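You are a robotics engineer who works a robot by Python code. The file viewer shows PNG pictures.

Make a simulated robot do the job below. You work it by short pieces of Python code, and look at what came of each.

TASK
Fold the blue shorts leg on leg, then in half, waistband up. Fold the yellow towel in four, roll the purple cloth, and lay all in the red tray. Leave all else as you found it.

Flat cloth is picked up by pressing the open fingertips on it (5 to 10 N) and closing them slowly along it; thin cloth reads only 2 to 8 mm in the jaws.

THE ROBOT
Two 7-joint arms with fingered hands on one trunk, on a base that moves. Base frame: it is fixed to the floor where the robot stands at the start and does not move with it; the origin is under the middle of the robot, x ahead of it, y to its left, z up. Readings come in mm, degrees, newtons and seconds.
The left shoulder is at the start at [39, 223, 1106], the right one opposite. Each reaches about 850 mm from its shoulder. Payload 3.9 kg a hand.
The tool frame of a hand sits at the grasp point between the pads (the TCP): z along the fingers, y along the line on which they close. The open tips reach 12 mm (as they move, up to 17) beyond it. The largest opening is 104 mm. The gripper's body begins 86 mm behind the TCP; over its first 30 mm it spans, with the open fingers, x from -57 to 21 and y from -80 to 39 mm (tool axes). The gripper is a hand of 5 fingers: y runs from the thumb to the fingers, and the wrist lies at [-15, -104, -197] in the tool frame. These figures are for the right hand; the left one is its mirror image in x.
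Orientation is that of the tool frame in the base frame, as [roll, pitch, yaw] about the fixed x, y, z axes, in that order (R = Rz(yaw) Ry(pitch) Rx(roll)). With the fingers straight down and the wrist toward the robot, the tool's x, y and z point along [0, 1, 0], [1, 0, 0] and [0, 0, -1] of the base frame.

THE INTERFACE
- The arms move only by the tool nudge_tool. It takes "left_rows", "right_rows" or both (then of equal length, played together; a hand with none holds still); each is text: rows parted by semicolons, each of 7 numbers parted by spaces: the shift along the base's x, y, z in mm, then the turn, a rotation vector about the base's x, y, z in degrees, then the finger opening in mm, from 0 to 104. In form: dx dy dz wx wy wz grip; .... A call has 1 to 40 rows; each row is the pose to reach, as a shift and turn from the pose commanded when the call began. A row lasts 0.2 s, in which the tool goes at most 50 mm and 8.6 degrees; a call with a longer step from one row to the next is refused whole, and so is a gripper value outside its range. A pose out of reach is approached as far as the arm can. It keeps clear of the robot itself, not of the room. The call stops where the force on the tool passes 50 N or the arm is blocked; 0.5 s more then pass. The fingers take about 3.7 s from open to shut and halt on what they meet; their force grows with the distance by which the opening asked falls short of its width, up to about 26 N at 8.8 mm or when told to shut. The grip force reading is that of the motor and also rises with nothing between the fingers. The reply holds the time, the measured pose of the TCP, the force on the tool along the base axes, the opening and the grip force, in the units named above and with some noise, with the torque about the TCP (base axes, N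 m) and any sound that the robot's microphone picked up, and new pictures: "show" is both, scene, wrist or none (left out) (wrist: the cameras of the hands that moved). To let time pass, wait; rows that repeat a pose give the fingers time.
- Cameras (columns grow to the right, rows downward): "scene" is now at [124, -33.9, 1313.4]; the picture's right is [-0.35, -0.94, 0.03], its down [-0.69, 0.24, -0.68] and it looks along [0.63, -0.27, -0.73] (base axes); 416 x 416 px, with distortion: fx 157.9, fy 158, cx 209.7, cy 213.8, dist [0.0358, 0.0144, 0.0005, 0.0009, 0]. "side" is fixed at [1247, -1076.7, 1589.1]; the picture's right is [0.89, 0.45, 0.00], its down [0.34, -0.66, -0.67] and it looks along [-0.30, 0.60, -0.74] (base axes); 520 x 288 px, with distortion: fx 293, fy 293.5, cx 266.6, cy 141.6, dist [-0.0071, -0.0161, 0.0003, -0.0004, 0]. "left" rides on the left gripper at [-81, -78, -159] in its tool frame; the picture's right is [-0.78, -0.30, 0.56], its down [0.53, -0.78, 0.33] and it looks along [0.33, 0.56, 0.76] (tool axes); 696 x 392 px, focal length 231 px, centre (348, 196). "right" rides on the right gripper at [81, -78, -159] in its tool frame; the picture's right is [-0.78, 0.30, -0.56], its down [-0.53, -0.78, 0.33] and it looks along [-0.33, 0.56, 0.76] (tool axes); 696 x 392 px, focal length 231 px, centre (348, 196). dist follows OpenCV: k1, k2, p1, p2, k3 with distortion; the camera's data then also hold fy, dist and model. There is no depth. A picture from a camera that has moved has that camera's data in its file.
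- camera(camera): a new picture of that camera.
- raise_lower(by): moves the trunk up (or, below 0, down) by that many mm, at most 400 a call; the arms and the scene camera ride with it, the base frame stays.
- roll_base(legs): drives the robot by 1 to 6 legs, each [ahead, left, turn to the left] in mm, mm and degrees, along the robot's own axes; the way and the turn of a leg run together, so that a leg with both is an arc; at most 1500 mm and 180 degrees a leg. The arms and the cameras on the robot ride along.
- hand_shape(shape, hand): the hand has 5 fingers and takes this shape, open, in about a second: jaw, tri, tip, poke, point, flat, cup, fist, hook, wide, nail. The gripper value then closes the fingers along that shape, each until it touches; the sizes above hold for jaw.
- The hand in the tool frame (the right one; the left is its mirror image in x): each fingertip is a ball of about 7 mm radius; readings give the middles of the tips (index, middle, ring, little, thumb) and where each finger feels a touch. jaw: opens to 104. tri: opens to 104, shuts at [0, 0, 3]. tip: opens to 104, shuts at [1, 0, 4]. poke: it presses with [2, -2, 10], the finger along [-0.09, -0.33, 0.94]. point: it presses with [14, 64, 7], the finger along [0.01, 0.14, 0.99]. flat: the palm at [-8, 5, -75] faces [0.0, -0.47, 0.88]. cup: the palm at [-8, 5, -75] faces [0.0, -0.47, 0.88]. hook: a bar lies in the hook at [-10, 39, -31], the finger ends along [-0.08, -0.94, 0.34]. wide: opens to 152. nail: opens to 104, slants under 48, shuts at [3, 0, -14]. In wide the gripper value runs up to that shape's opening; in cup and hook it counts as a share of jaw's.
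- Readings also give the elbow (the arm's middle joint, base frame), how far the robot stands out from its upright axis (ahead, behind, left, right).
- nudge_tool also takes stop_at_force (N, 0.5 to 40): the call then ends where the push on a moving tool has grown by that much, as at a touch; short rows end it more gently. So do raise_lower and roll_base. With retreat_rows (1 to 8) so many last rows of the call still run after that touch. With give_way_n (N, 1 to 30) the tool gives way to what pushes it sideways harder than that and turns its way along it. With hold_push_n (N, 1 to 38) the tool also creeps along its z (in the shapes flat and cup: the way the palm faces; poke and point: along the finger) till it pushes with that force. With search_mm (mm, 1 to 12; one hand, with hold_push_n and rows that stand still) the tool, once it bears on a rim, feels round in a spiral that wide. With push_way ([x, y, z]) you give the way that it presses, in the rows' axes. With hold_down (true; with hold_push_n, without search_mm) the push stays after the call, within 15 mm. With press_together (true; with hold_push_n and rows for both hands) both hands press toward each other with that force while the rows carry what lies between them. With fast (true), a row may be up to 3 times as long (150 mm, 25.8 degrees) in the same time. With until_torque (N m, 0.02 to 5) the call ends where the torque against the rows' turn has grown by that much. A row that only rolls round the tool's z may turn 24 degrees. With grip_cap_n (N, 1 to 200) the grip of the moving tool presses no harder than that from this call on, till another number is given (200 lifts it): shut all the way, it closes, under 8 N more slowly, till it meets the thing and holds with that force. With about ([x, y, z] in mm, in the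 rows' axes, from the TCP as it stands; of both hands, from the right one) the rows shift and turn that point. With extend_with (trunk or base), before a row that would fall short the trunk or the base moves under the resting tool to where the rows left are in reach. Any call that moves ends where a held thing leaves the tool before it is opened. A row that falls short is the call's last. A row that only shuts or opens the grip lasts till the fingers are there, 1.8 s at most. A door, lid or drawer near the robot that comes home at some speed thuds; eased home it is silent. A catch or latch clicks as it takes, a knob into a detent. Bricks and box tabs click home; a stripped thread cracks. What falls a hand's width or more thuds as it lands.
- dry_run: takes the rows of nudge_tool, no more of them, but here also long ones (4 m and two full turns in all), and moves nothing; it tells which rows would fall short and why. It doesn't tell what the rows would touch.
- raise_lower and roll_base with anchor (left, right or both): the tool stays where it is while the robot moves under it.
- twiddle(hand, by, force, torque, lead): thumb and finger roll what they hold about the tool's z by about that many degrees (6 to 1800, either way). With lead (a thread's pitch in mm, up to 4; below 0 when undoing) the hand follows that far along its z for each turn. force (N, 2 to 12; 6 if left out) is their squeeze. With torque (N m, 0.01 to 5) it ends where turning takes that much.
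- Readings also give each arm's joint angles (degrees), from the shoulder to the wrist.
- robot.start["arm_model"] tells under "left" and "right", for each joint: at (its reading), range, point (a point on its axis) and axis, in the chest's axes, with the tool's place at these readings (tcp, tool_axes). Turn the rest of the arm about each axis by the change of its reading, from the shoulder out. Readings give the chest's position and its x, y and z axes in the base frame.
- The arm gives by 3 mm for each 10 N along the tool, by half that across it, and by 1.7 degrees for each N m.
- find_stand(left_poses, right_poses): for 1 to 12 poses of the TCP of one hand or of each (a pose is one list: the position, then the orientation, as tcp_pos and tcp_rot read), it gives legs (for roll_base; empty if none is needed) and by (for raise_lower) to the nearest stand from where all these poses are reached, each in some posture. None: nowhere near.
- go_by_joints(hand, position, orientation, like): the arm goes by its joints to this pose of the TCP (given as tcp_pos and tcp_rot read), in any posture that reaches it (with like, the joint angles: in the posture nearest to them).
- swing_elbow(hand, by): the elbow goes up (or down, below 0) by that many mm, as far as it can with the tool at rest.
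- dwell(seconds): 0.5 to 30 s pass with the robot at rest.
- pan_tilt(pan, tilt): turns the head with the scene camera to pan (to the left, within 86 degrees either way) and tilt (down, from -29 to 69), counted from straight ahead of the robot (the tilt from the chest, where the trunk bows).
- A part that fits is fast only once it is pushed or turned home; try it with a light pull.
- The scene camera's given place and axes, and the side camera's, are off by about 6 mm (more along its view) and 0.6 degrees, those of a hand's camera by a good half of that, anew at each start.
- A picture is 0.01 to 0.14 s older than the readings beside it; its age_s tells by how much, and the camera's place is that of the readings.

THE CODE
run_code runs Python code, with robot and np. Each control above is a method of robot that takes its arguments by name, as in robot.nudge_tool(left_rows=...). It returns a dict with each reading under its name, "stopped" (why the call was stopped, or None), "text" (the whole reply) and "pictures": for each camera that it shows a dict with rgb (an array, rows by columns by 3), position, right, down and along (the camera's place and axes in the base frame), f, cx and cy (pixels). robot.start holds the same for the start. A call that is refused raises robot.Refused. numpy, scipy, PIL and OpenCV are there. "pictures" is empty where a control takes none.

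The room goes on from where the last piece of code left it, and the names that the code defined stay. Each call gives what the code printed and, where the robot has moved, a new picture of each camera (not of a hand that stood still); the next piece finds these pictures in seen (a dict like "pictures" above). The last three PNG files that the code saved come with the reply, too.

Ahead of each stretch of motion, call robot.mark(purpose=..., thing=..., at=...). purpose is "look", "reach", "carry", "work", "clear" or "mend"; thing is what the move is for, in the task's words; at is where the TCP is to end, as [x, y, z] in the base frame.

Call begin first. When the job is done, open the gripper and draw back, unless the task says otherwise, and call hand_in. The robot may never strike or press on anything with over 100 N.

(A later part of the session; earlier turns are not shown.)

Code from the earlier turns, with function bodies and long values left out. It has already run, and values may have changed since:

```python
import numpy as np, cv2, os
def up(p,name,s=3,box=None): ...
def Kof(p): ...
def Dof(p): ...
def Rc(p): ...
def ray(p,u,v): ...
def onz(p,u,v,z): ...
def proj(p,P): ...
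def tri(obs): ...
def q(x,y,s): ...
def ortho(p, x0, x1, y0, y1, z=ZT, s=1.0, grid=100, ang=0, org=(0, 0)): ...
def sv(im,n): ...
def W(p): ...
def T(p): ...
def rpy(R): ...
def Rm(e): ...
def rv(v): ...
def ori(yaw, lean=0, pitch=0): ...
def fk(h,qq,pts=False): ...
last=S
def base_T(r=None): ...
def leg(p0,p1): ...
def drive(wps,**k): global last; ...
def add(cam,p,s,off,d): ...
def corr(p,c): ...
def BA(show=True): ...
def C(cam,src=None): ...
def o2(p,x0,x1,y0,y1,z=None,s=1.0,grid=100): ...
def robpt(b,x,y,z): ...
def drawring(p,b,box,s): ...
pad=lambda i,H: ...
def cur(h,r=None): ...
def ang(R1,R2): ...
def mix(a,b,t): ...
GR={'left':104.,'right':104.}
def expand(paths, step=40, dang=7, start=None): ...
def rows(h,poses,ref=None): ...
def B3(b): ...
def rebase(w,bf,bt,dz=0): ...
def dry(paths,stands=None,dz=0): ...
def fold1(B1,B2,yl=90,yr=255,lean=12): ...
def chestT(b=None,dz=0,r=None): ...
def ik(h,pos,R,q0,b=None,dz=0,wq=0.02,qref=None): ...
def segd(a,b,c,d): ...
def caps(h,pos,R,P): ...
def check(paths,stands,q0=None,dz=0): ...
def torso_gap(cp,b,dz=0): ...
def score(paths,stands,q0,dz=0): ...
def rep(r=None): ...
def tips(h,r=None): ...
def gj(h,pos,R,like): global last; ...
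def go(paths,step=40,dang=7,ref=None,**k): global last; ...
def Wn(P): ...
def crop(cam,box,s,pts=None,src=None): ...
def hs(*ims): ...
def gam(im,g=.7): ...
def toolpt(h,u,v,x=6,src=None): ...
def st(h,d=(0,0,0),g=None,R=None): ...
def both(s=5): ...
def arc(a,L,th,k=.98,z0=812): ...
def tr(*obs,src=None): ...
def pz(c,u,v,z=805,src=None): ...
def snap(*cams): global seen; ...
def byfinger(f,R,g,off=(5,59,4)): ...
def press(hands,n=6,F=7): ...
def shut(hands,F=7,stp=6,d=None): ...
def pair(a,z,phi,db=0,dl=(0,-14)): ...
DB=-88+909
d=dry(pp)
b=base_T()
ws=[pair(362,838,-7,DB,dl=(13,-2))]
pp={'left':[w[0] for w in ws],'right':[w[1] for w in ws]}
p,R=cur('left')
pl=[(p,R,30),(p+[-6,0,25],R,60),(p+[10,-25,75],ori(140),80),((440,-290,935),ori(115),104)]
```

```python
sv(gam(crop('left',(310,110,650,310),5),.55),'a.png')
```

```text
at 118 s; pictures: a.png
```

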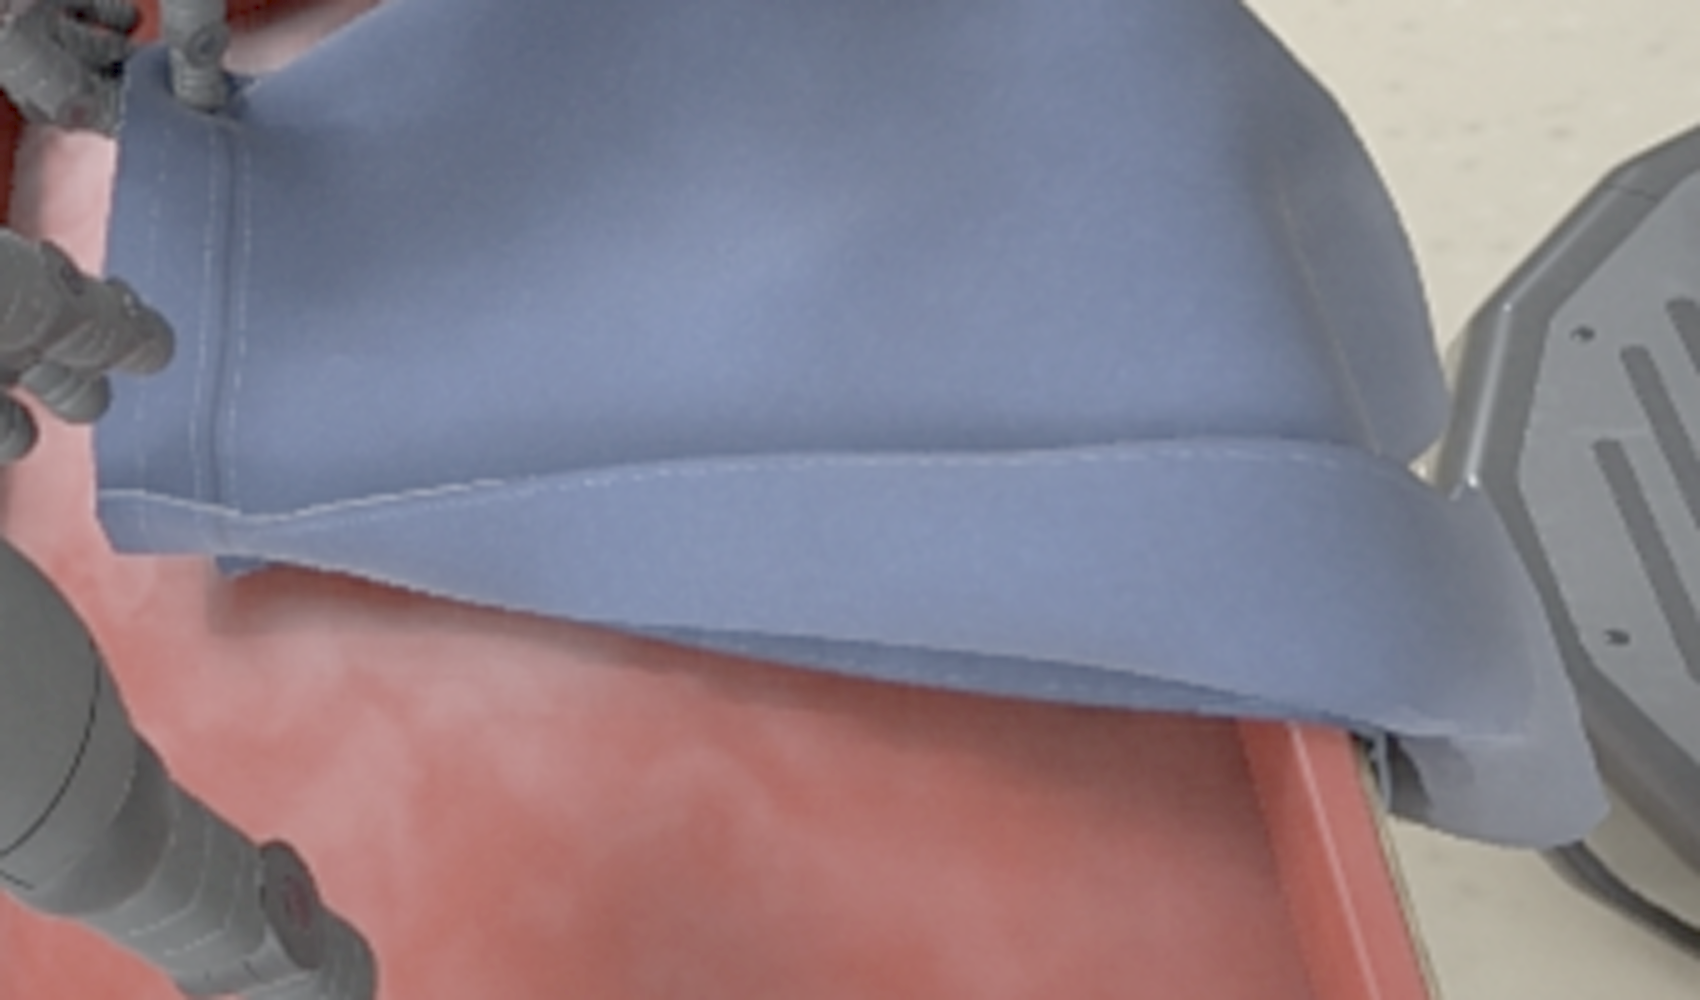

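```python
def L5(x,y): return (310+(x+.5)/5-.5,110+(y+.5)/5-.5)
print('outer at rim',pz('left',*L5(1300,720),856),'crease side at rim',pz('left',522,32,862),pz('scene',194,243,860))
for nm,xy in dict(edge1=(700,455),edge2=(1000,450),edge3=(1250,437),cr1=(700,630),cr2=(1000,645),low=(900,680),lw=(220,570),rw=(112,550)).items():
    print(nm,[pz('left',*L5(*xy),z).tolist() for z in(820,850,875)])
def epi(c1,u,v,c2,zs):
    return [(z,proj(C(c2),onz(C(c1),u,v,z))[0].round(1).tolist()) for z in zs]
a=crop('right',(0,60,300,200),4);
for xy,col in(((700,455),(255,0,0)),((450,490),(0,255,0)),((600,466),(0,0,255))):
    for z in range(810,890,10):
        u=(proj(C('right'),onz(C('left'),*L5(*xy),z))[0]-[0,60]+.5)*4;cv2.circle(a,(int(u[0]),int(u[1])),3 if z!=850 else 6,col,-1)
b=crop('scene',(95,190,175,290),7)
for xy,col in(((700,455),(255,0,0)),((1000,450),(0,255,0)),((1250,437),(0,0,255))):
    for z in range(810,900,10):
        u=(proj(C('scene'),onz(C('left'),*L5(*xy),z))[0]-[95,190]+.5)*7;cv2.circle(b,(int(u[0]),int(u[1])),2 if z!=850 else 5,col,-1)
sv(gam(hs(a,b),.6),'a.png')
```

```text
outer at rim [ 588.4 -298.8  856. ] crease side at rim [600.1 -67.1 862. ] [601.5 -50.3 860. ]
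edge1 [[502.3, -230.2, 820.0], [507.6, -241.2, 850.0], [512.0, -250.3, 875.0]]
edge2 [[559.9, -238.3, 820.0], [558.9, -248.4, 850.0], [558.1, -256.8, 875.0]]
edge3 [[598.3, -242.0, 820.0], [593.2, -251.7, 850.0], [588.9, -259.7, 875.0]]
cr1 [[498.2, -271.6, 820.0], [504.0, -278.1, 850.0], [508.8, -283.5, 875.0]]
cr2 [[553.3, -278.4, 820.0], [553.0, -284.1, 850.0], [552.8, -288.9, 875.0]]
low [[535.3, -284.5, 820.0], [537.0, -289.5, 850.0], [538.5, -293.8, 875.0]]
lw [[368.0, -244.8, 820.0], [387.9, -254.2, 850.0], [404.4, -262.0, 875.0]]
rw [[326.6, -234.2, 820.0], [351.0, -244.7, 850.0], [371.3, -253.5, 875.0]]
at 118 s; pictures: a.png
```

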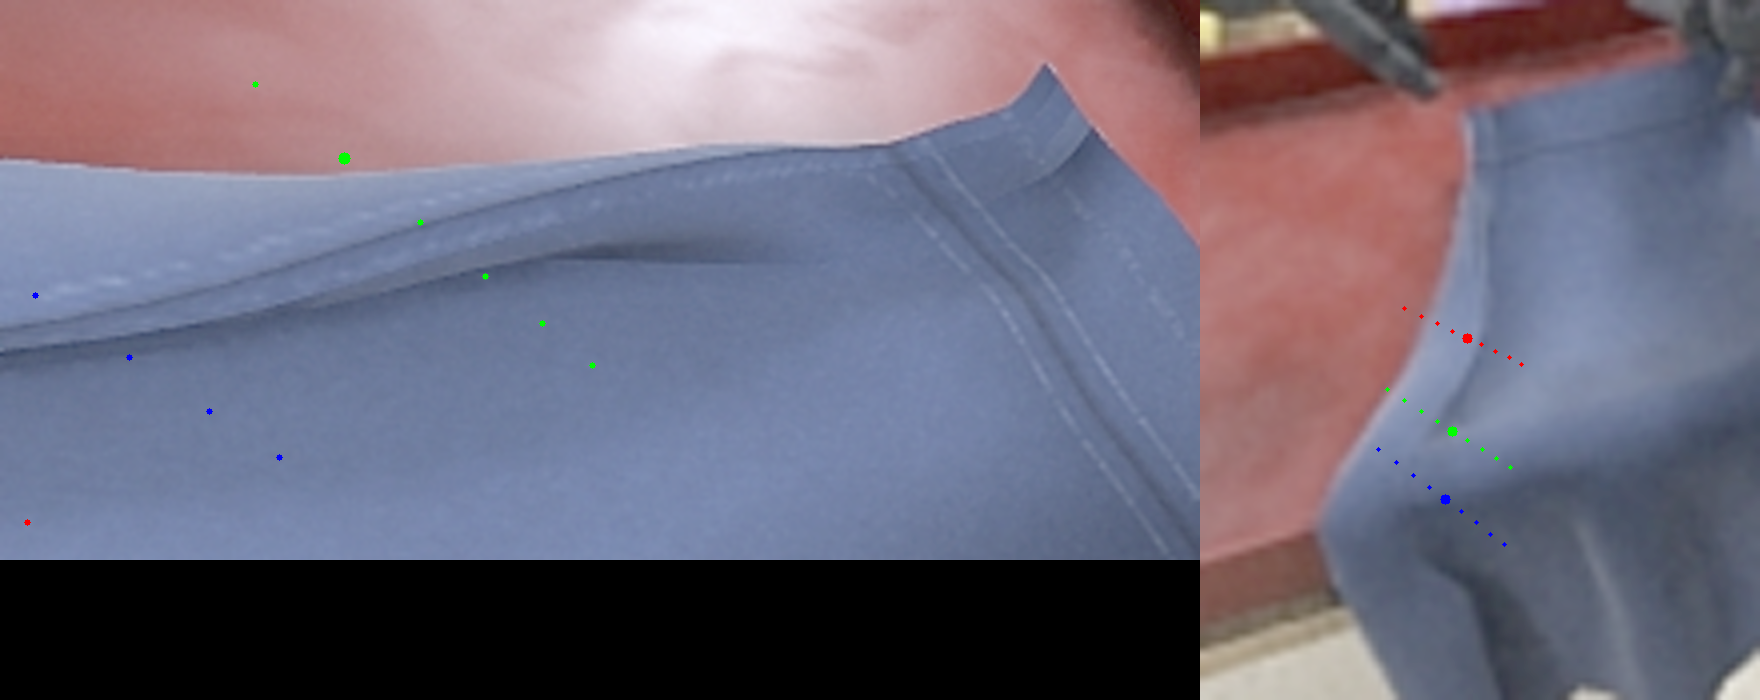

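```python
Rk=ori(98,-10,4);print(Rk[:,2],Rk[:,0])
fs=[(520,-215,900),(532,-212,872),(532,-212,852),(530,-275,850),(528,-305,858),(526,-350,866),(510,-355,920)]
pl=[byfinger(f,Rk,104) for f in fs]
d=dry({'left':pl});print(d)
if 'every row' in d:
    robot.mark(purpose='mend',thing='blue shorts',at=W(pl[-2][0]).tolist())
    go({'left':pl},step=[25,16,10,12,12,14,25]);rep()
    snap('scene','left','side')
    sv(gam(hs(crop('scene',(70,170,215,310),5),crop('left',(330,0,696,300),2.5)),.55),'a.png')
```

```text
[ 0.18124759 -0.04496932 -0.98240881] [-0.97522367 -0.13705875 -0.17364818]
every row is in reach
t 124.1 stopped: None base [1023.6 -144.  -179.3] chest z 1113.9
left [ 520.5 -411.9  928.7] y [-0.13  0.99 -0.07] z [ 0.18 -0.05 -0.98] F [ 0.3 -0.4  0. ] w 99.2 gf 0.2 q [80, 48, -60, 76, 108, -94, -52]
right [362.4 -88.4 837.5] y [-0.89 -0.45  0.03] z [-0.   -0.06 -1.  ] F [ 0.7 -0.2  0. ] w 7.0 gf 25.6 q [79, 22, -75, 68, 62, -54, 22]
  * left joints allow a turn about the tool's z of : [60.0, -230.0]
at 124 s; pictures: scene, left, side, a.png
```

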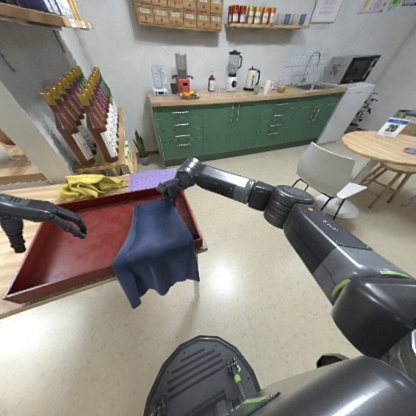

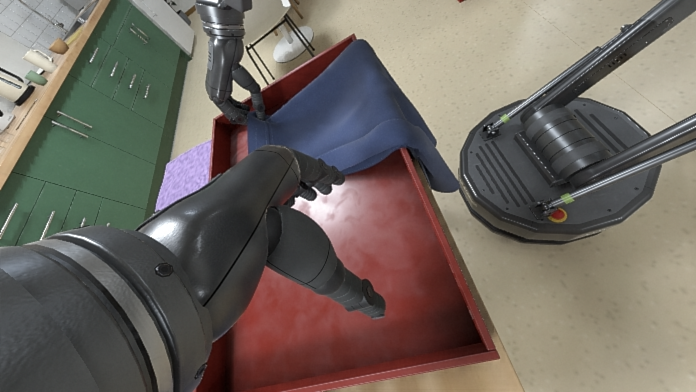

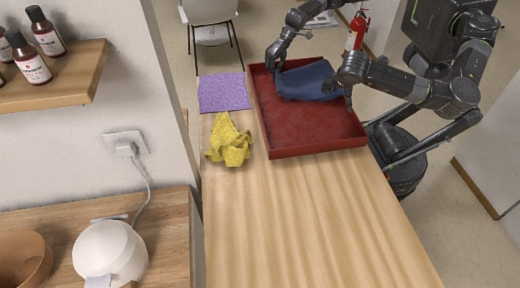

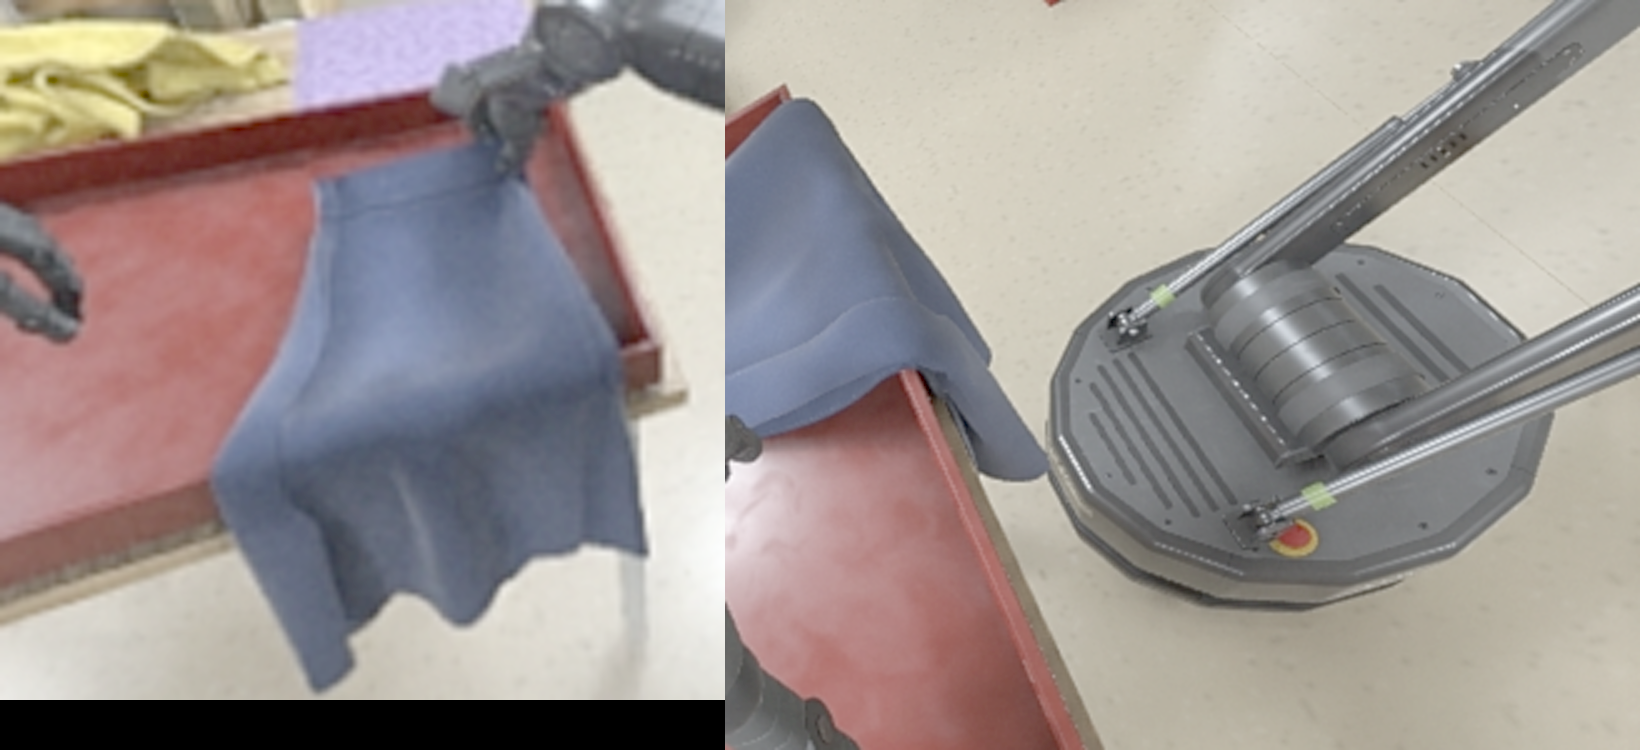

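```python
RL=ori(150,0,4)
pl=[((430,-290,920),ori(125,0,4),95),((366,-208,880),RL,90),((366,-208,836),RL,90)]
p,R=cur('right');pr=[(p,R,0),(p+[2,2,-3],R,0),(p+[4,2,-6],R,0)]
print(score({'left':pl,'right':pr},[base_T()]*3,{h:last[h+'_joint angles'] for h in GR}));d=dry({'left':pl,'right':pr});print(d)
if 'every row' in d:
    robot.mark(purpose='reach',thing='blue shorts',at=W([366,-208,820]).tolist())
    go({'left':pl,'right':pr},step=[30,25,14]);press(['left'],7,9);rep();print(tips('left'))
```

```text
{'err': 0, 'gap': 15, 'torso': 244, 'marg': 40}
every row is in reach
t 130.2 stopped: None base [1023.6 -144.  -179.3] chest z 1113.2
left [ 366.3 -208.5  820.6] y [-0.87  0.5  -0.06] z [ 0.05 -0.03 -1.  ] F [ 0.8 -1.4  8.1] w 91.0 gf 0.0 q [79, 18, -74, 62, 64, -58, 13]
right [366.4 -85.8 831.8] y [-0.89 -0.45  0.03] z [-0.   -0.07 -1.  ] F [-0.1 -0.4 -0.2] w 7.0 gf 26.0 q [78, 23, -75, 70, 62, -54, 23]
  * left_mean force : [0.69, -0.4, 2.76]
  * left_touch : [None, [9.5, 53.6, 11.5], None, None, None]
  * right_mean force : [0.22, -0.25, -0.18]
  * left joints allow a turn about the tool's z of : [40.0, -90.0]
[[ 324.4 -177.5  813.7]
 [ 316.8 -192.8  814.4]
 [ 307.5 -206.7  817.7]
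 [ 299.7 -219.9  833.5]
 [ 412.2 -235.4  820.9]]
at 130 s; pictures: scene, right, left, side
```

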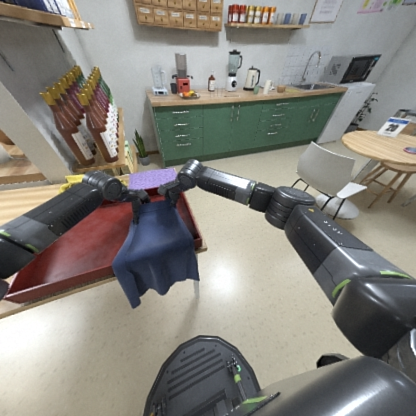

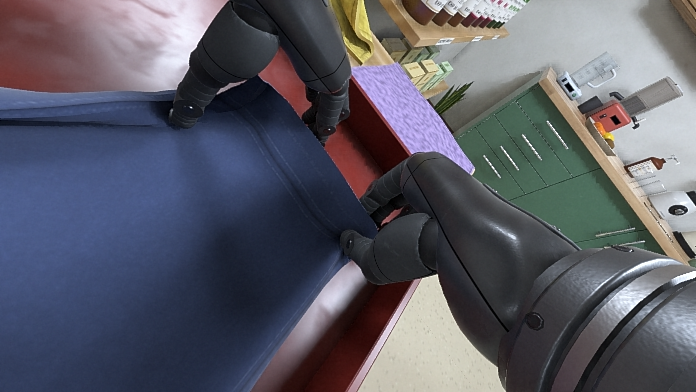

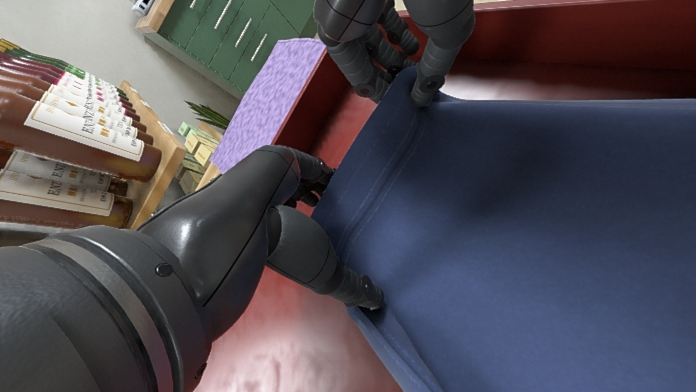

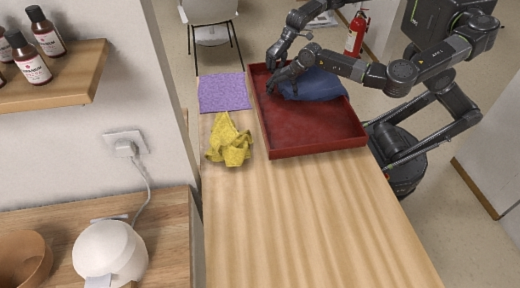

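```python
sv(gam(hs(crop('left',(310,240,450,380),5),crop('right',(110,50,290,170),5)),.5),'a.png')
```

```text
at 130 s; pictures: a.png
```

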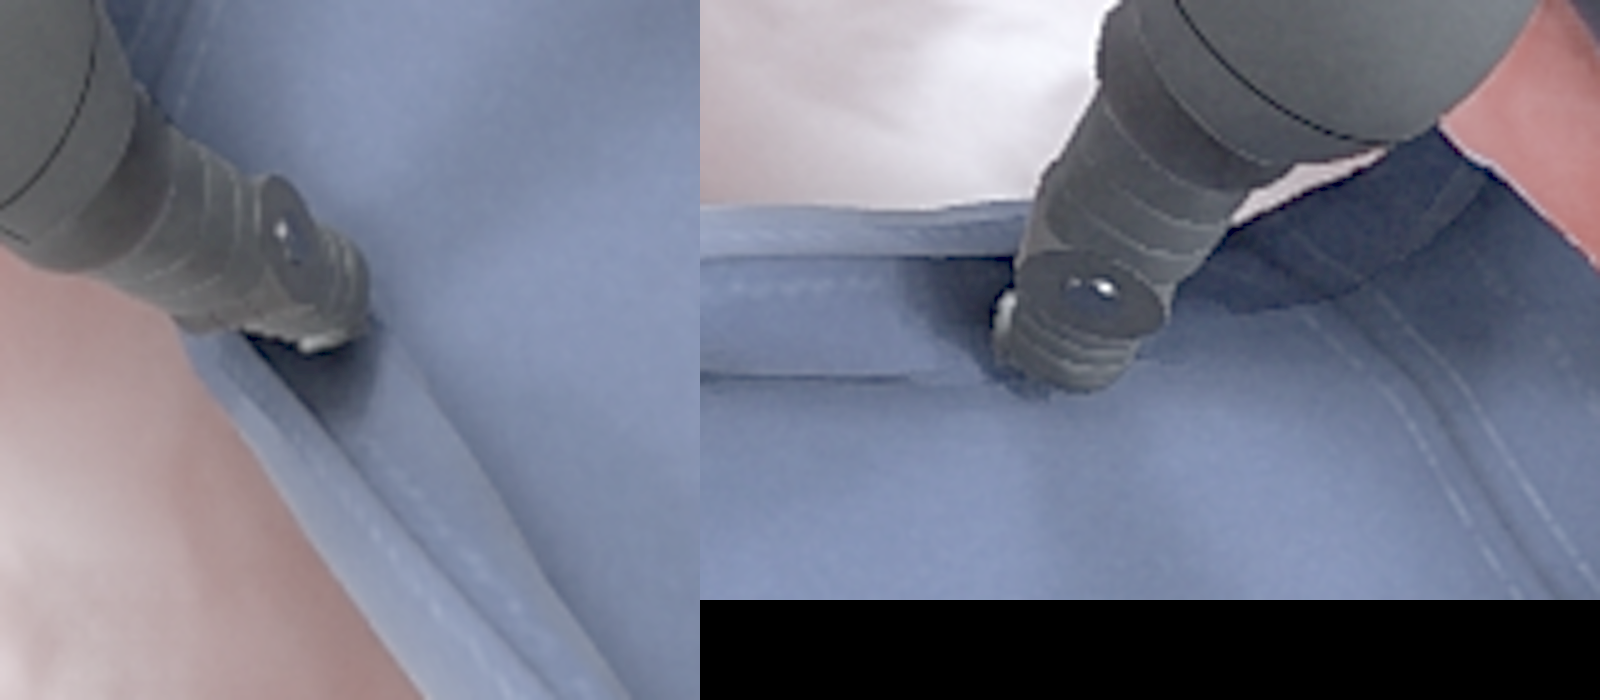

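```python
RL=ori(151,-7,4)
pl=[((366,-206,838),ori(150,-3,4),90),((364,-191,838),RL,90),((364,-191,828),RL,90)]
d=dry({'left':pl});print(d)
if 'every row' in d:
    go({'left':pl},step=12);press(['left'],5,9);print(tips('left'),last.get('left_touch'))
    robot.mark(purpose='work',thing='blue shorts',at=W([395,-207,820]).tolist())
    shut(['left'],9,8,d={'left':(32,-16,0)});rep();print(tips('left'))
    snap('left','right');sv(gam(hs(crop('left',(290,140,480,380),3),crop('right',(110,30,400,270),3)),.5),'a.png')
```

```text
every row is in reach
[[ 322.5 -159.9  816.3]
 [ 315.8 -174.6  814.8]
 [ 305.8 -189.6  816.1]
 [ 297.2 -204.4  830. ]
 [ 410.5 -217.5  823.8]] [None, [15.3, 53.1, 12.0], None, None, None]
t 136.6 stopped: None base [1023.6 -144.  -179.3] chest z 1113.1
left [ 396.2 -205.5  820.6] y [-0.87  0.49 -0.08] z [ 0.13  0.07 -0.99] F [-2.5  1.7  9.8] w 1.5 gf 15.2 q [76, 22, -71, 68, 68, -60, 15]
right [366.4 -86.2 831.6] y [-0.89 -0.45  0.03] z [-0.   -0.07 -1.  ] F [ 1.  -2.5 -0.1] w 7.0 gf 25.8 q [78, 23, -75, 70, 62, -54, 23]
  * left_mean force : [-3.02, -0.49, 9.83]
  * right_mean force : [1.96, -1.05, -0.11]
  * left joints allow a turn about the tool's z of : [50.0, -100.0]
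[[ 395.  -195.8  816.2]
 [ 383.3 -209.7  813.9]
 [ 379.6 -228.   815.4]
 [ 373.1 -242.3  827.4]
 [ 408.5 -210.8  818.4]]
at 137 s; pictures: scene, left, side, a.png
```

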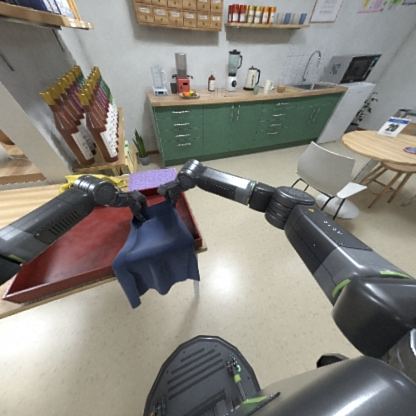

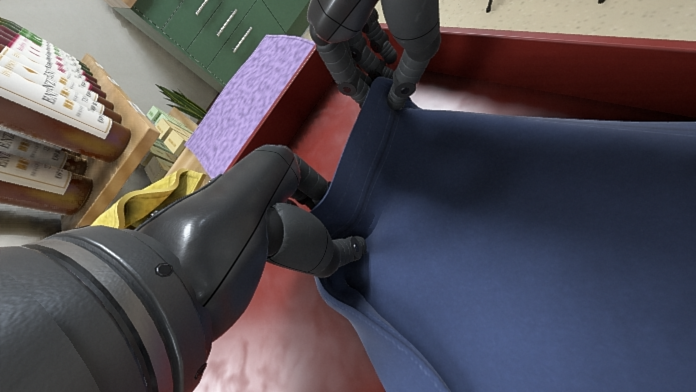

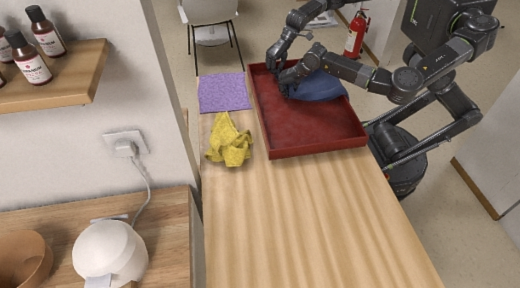

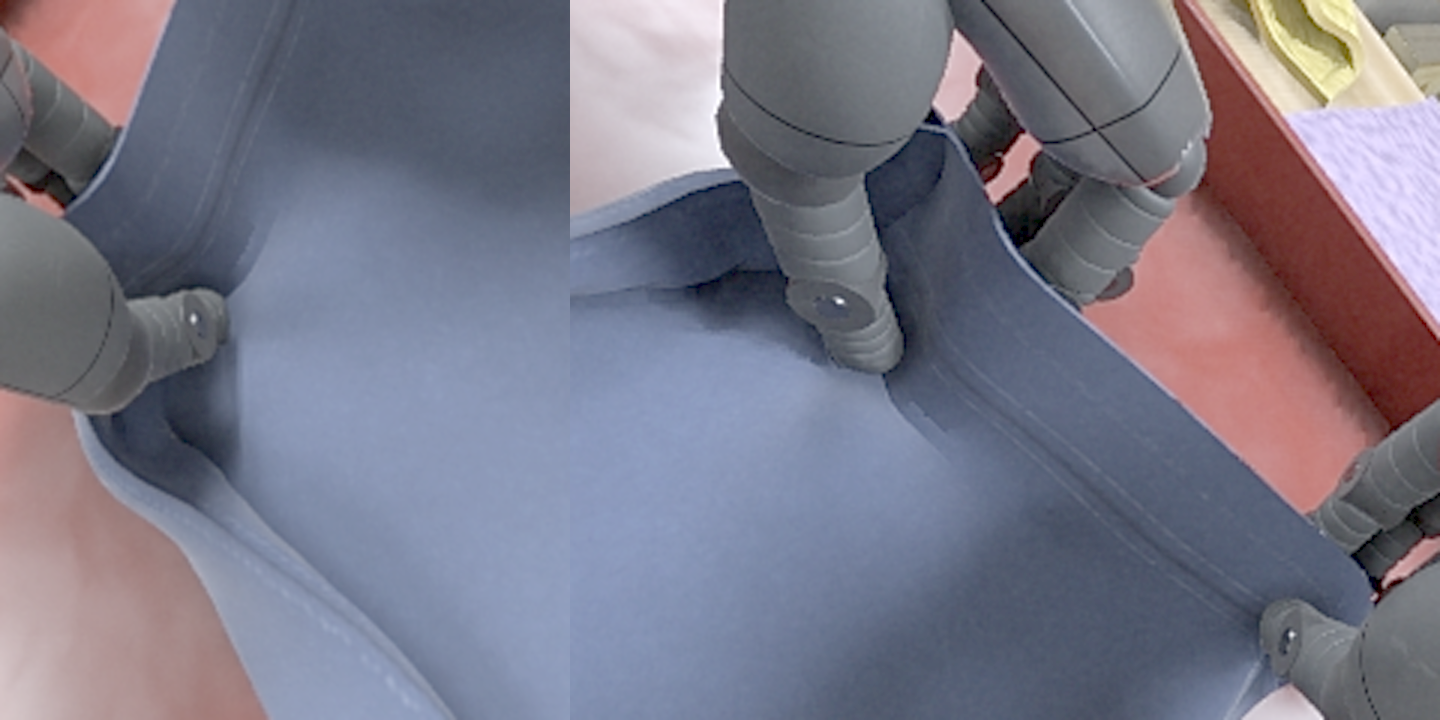

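```python
RL=ori(151,-7,0);RR=cur('right')[1]
go({'left':[st('left'),((392,-203,850),RL,0),((378,-203,900),RL,0)],'right':[st('right'),((364,-88,862),RR,0),((348,-88,908),RR,0)]},step=14);rep();print(last['left_fingertips'])
snap('left','right','side');sv(gam(hs(crop('left',(290,140,480,380),3),crop('right',(110,30,400,270),3),crop('side',(250,30,370,130),5)),.5),'a.png')
```

```text
t 139.0 stopped: None base [1023.7 -144.1 -179.3] chest z 1113.1
left [ 380.7 -204.4  893.9] y [-0.88  0.48 -0.01] z [ 0.06  0.1  -0.99] F [ 0.6 -0.2 -0.1] w 0.0 gf 25.5 q [81, 22, -68, 70, 68, -64, 16]
right [347.6 -87.7 908.5] y [-0.89 -0.45  0.03] z [-0.   -0.07 -1.  ] F [ 1.5 -0.9 -0.7] w 7.0 gf 25.8 q [86, 21, -73, 65, 67, -60, 19]
  * left joints allow a turn about the tool's z of : [50.0, -100.0]
  * right joints allow a turn about the tool's z of : [90.0, -50.0]
[[-6.6, 8.5, 5.8], [11.6, 5.1, 3.3], [28.4, 0.4, 1.3], [42.2, 1.4, -12.3], [-1.6, -6.9, 1.3]]
at 139 s; pictures: scene, right, left, side
```

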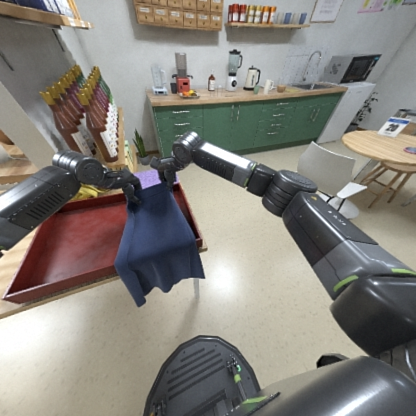

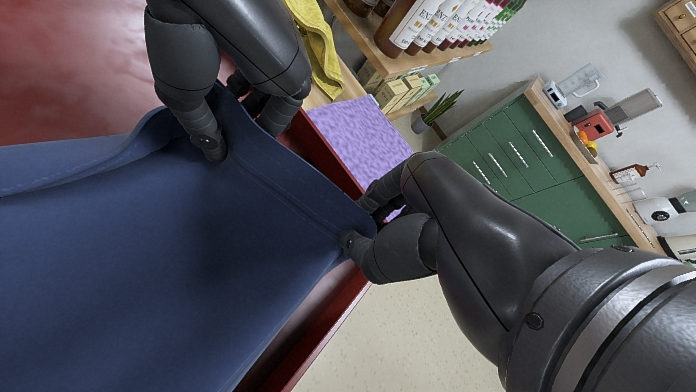

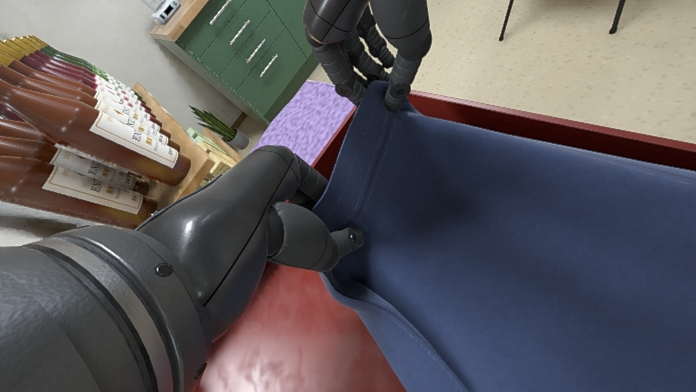

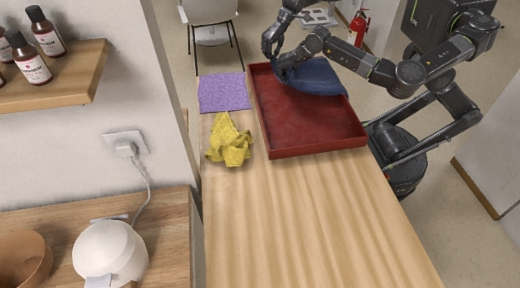

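```python
sv(gam(hs(crop('left',(290,140,480,380),3),crop('side',(255,30,360,120),9)),.5),'a.png')
```

```text
at 139 s; pictures: a.png
```

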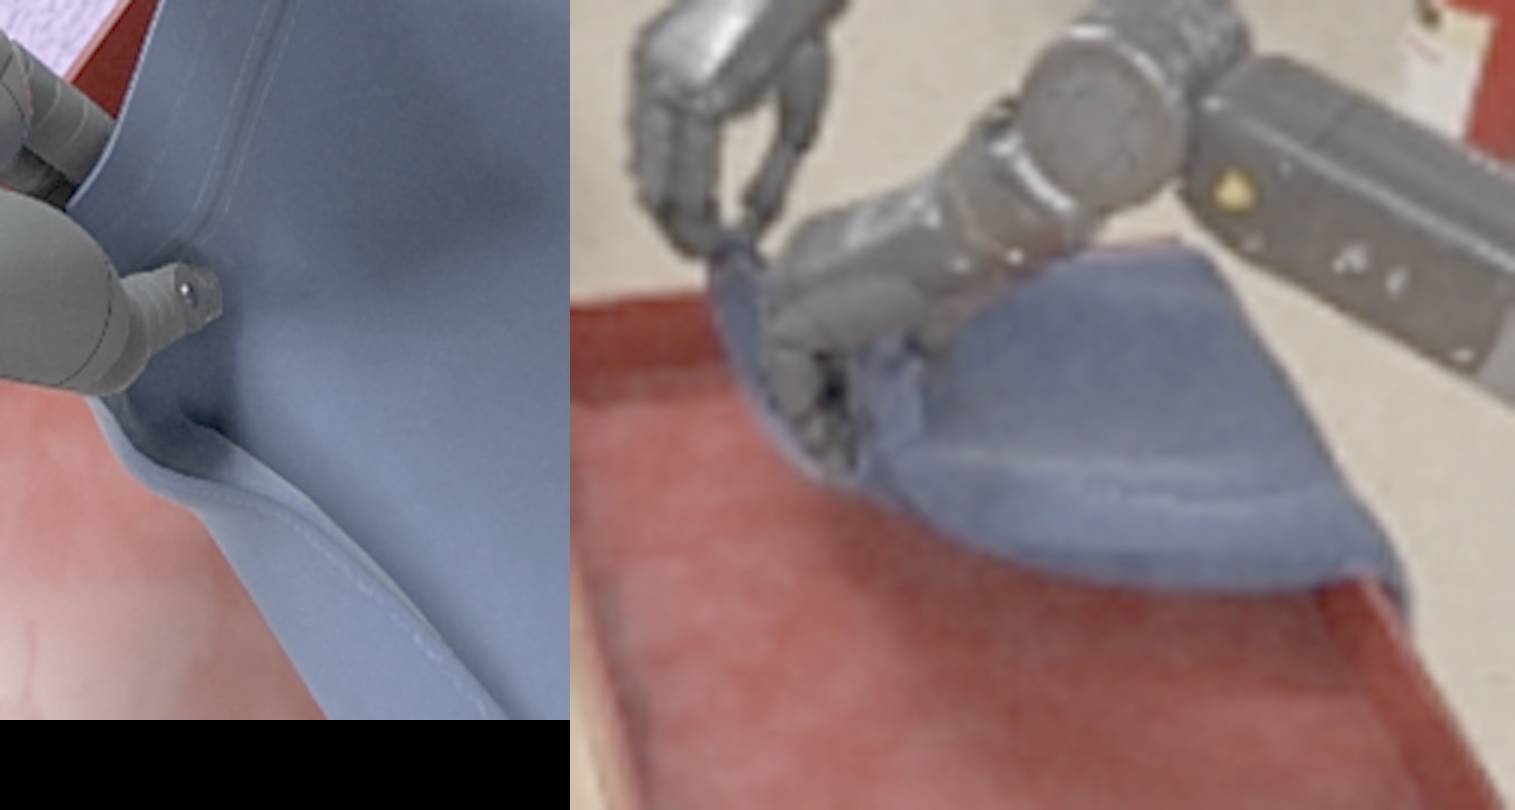

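```python
robot.mark(purpose='work',thing='blue shorts',at=W([175,-92,935]).tolist())
go({'left':[((364,-208,930),RL,0)],'right':[((335,-93,945),RR,0)]},step=16)
b=base_T();drive([[b[0]-150,b[1],b[2]]]);rep()
snap('scene','side')
sv(gam(hs(crop('scene',(60,150,260,330),4),crop('side',(230,30,370,130),6)),.55),'a.png')
```

```text
[[150.0, -1.8, 0.0]] None [ 873.4 -141.4 -179.2]
t 142.4 stopped: None base [ 873.4 -141.4 -179.2] chest z 1113.1
left [ 213.6 -208.7  930.1] y [-0.87  0.48  0.  ] z [ 0.06  0.11 -0.99] F [ 0.4 -0.7  0. ] w 0.0 gf 26.1 q [85, 20, -65, 65, 71, -66, 13]
right [184.8 -93.4 945. ] y [-0.89 -0.45  0.03] z [-0.   -0.07 -1.  ] F [ 0.4 -0.3 -0.2] w 7.0 gf 26.5 q [90, 18, -71, 60, 69, -63, 16]
at 142 s; pictures: scene, right, left, side, a.png
```

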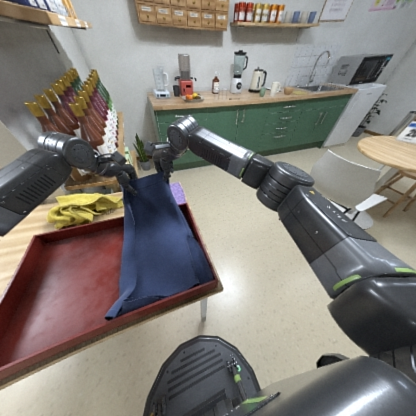

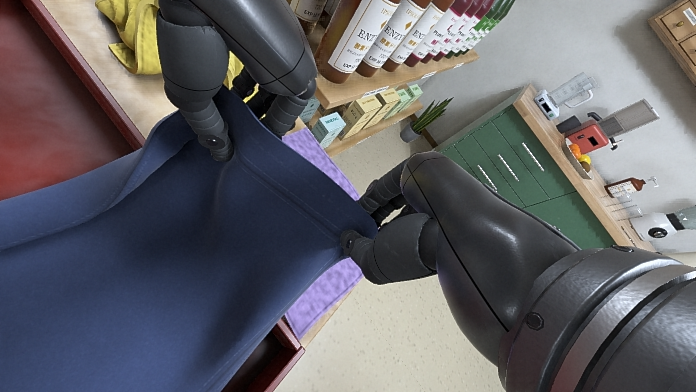

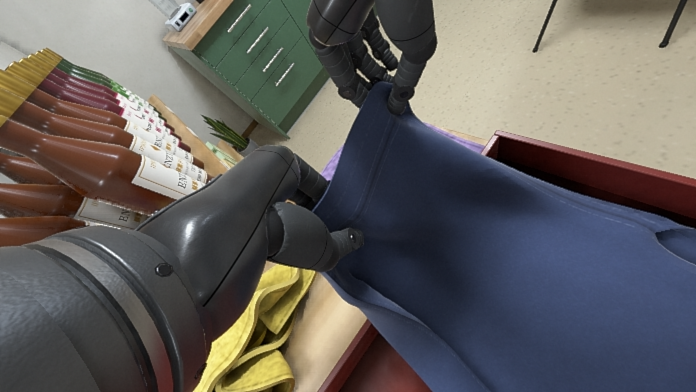

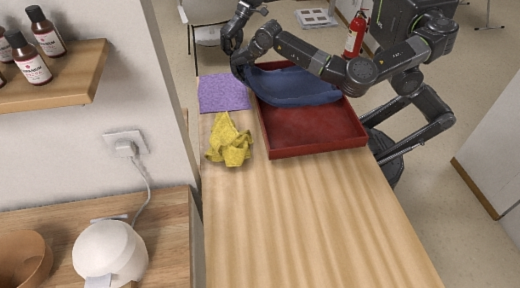

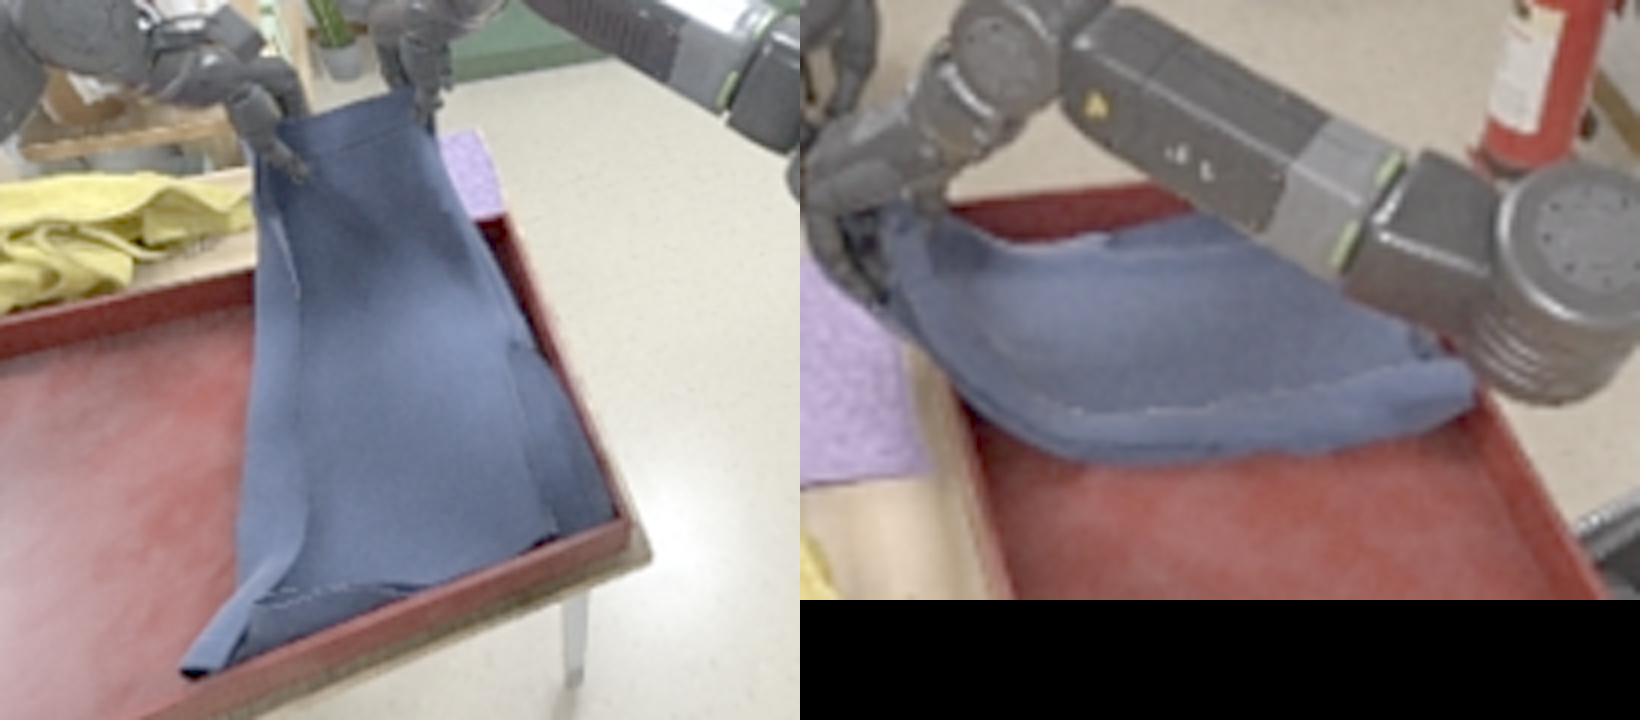

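```python
snap();rep()
sv(gam(hs(o2(C('scene'),200,640,-400,0,z=815,s=2,grid=50),o2(C('side'),200,640,-400,0,z=815,s=2,grid=50)),.55),'a.png')
sv(gam(crop('scene',(95,220,230,330),9),.5),'b.png')
```

```text
t 142.4 stopped: None base [ 873.4 -141.4 -179.2] chest z 1113.1
left [ 213.6 -208.7  930.1] y [-0.87  0.48  0.  ] z [ 0.06  0.11 -0.99] F [ 0.4 -0.7  0. ] w 0.0 gf 26.1 q [85, 20, -65, 65, 71, -66, 13]
right [184.8 -93.4 945. ] y [-0.89 -0.45  0.03] z [-0.   -0.07 -1.  ] F [ 0.4 -0.3 -0.2] w 7.0 gf 26.5 q [90, 18, -71, 60, 69, -63, 16]
at 143 s; pictures: a.png, b.png
```

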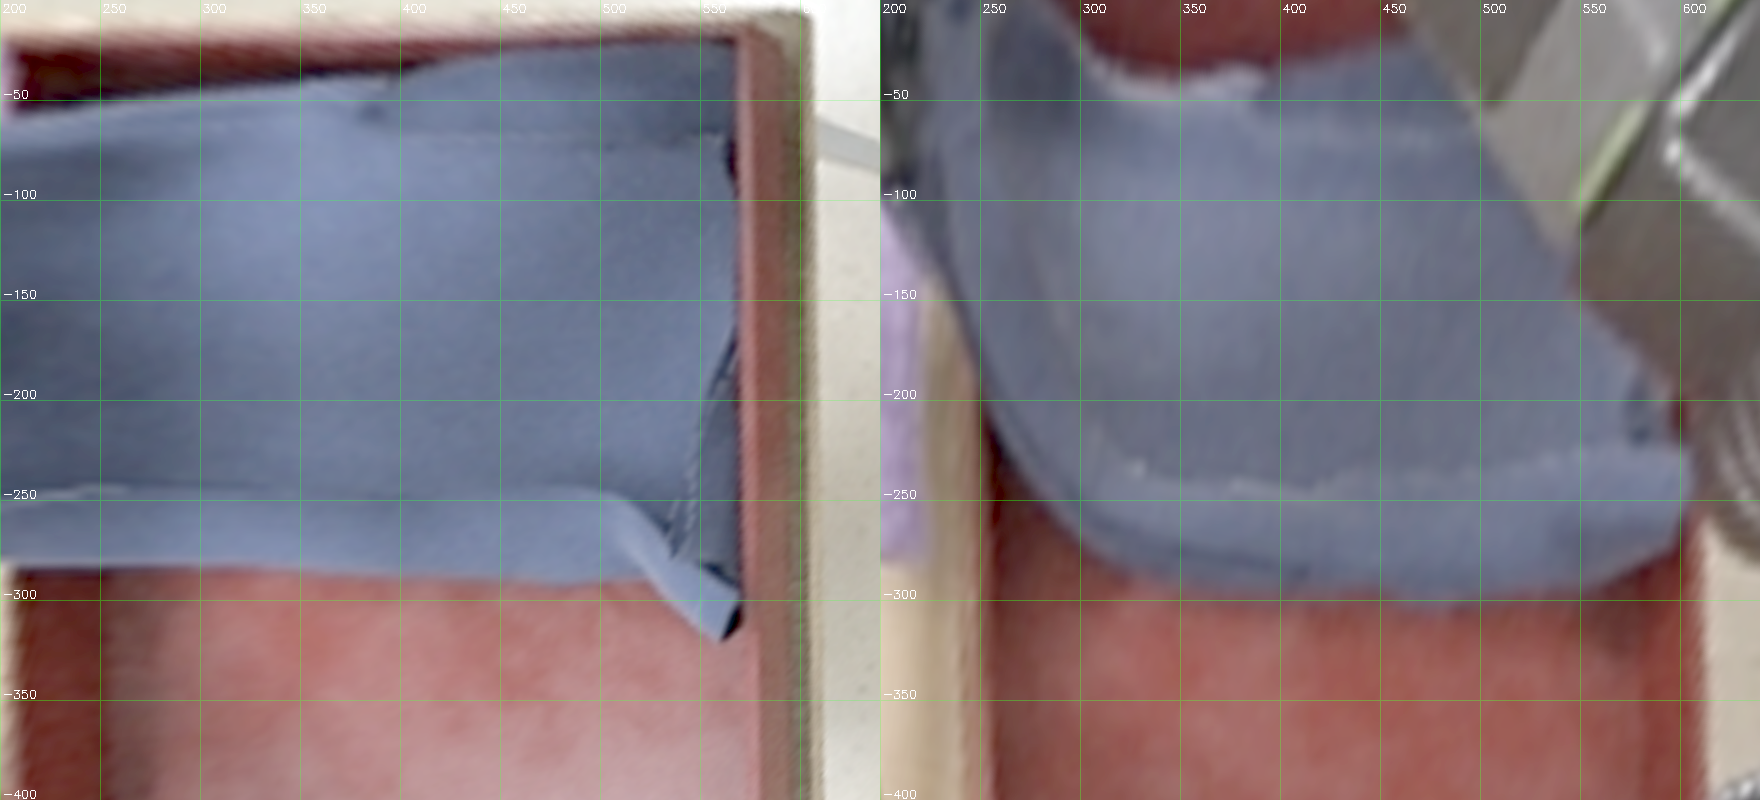

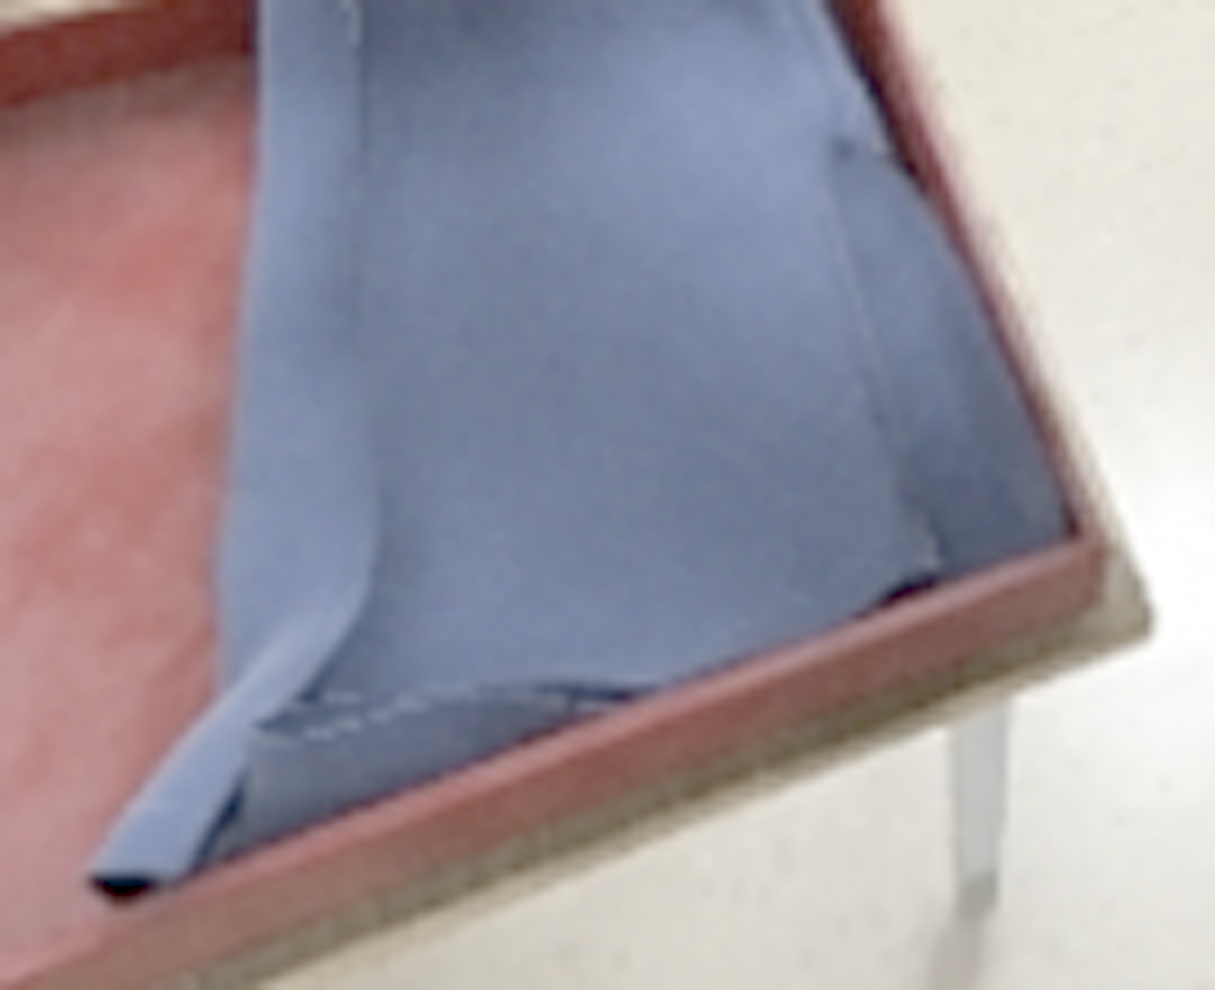

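```python
robot.mark(purpose='work',thing='blue shorts',at=W([143,-103,945]).tolist())
b=base_T();drive([[b[0]-42,b[1]-10,b[2]]])
# ease the waistband back over the far rim (slack only), let go with the left
robot.mark(purpose='mend',thing='blue shorts',at=W([380,-290,930]).tolist())
RR=cur('right')[1];RL=cur('left')[1]
pl=[((212,-214,955),RL,0),((212,-214,955),RL,40),((212,-222,1010),RL,70),((300,-290,1000),ori(125,-4,3),95),((390,-300,930),ori(100,0,5),104)]
pr=[((182,-101,972),RR,0)]*5
d=dry({'left':pl,'right':pr});print(d)
if 'every row' in d:
    go({'left':pl,'right':pr},step=[16,20,22,30,30]);rep()
    snap()
    sv(gam(hs(o2(C('scene'),200,640,-400,0,z=815,s=2,grid=50),o2(C('left'),200,640,-400,0,z=815,s=2,grid=50)),.55),'a.png')
```

```text
[[42.1, 9.4, 0.0]] None [ 831.4 -149.1 -179.1]
every row is in reach
t 148.5 stopped: None base [ 831.5 -149.1 -179.1] chest z 1113.7
left [ 390.5 -300.4  929.9] y [-0.17  0.98 -0.09] z [ 0.02 -0.08 -1.  ] F [ 0.5 -0.7  0.3] w 98.4 gf 0.0 q [75, 48, -58, 108, 95, -80, -25]
right [ 181.9 -101.2  971.7] y [-0.89 -0.45  0.03] z [-0.   -0.07 -1.  ] F [ 0.2 -0.4 -0.8] w 7.0 gf 26.6 q [90, 23, -70, 73, 68, -68, 24]
  * left joints allow a turn about the tool's z of : [150.0, -180.0]
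  * right joints allow a turn about the tool's z of : [100.0, -60.0]
at 149 s; pictures: scene, right, left, side, a.png
```

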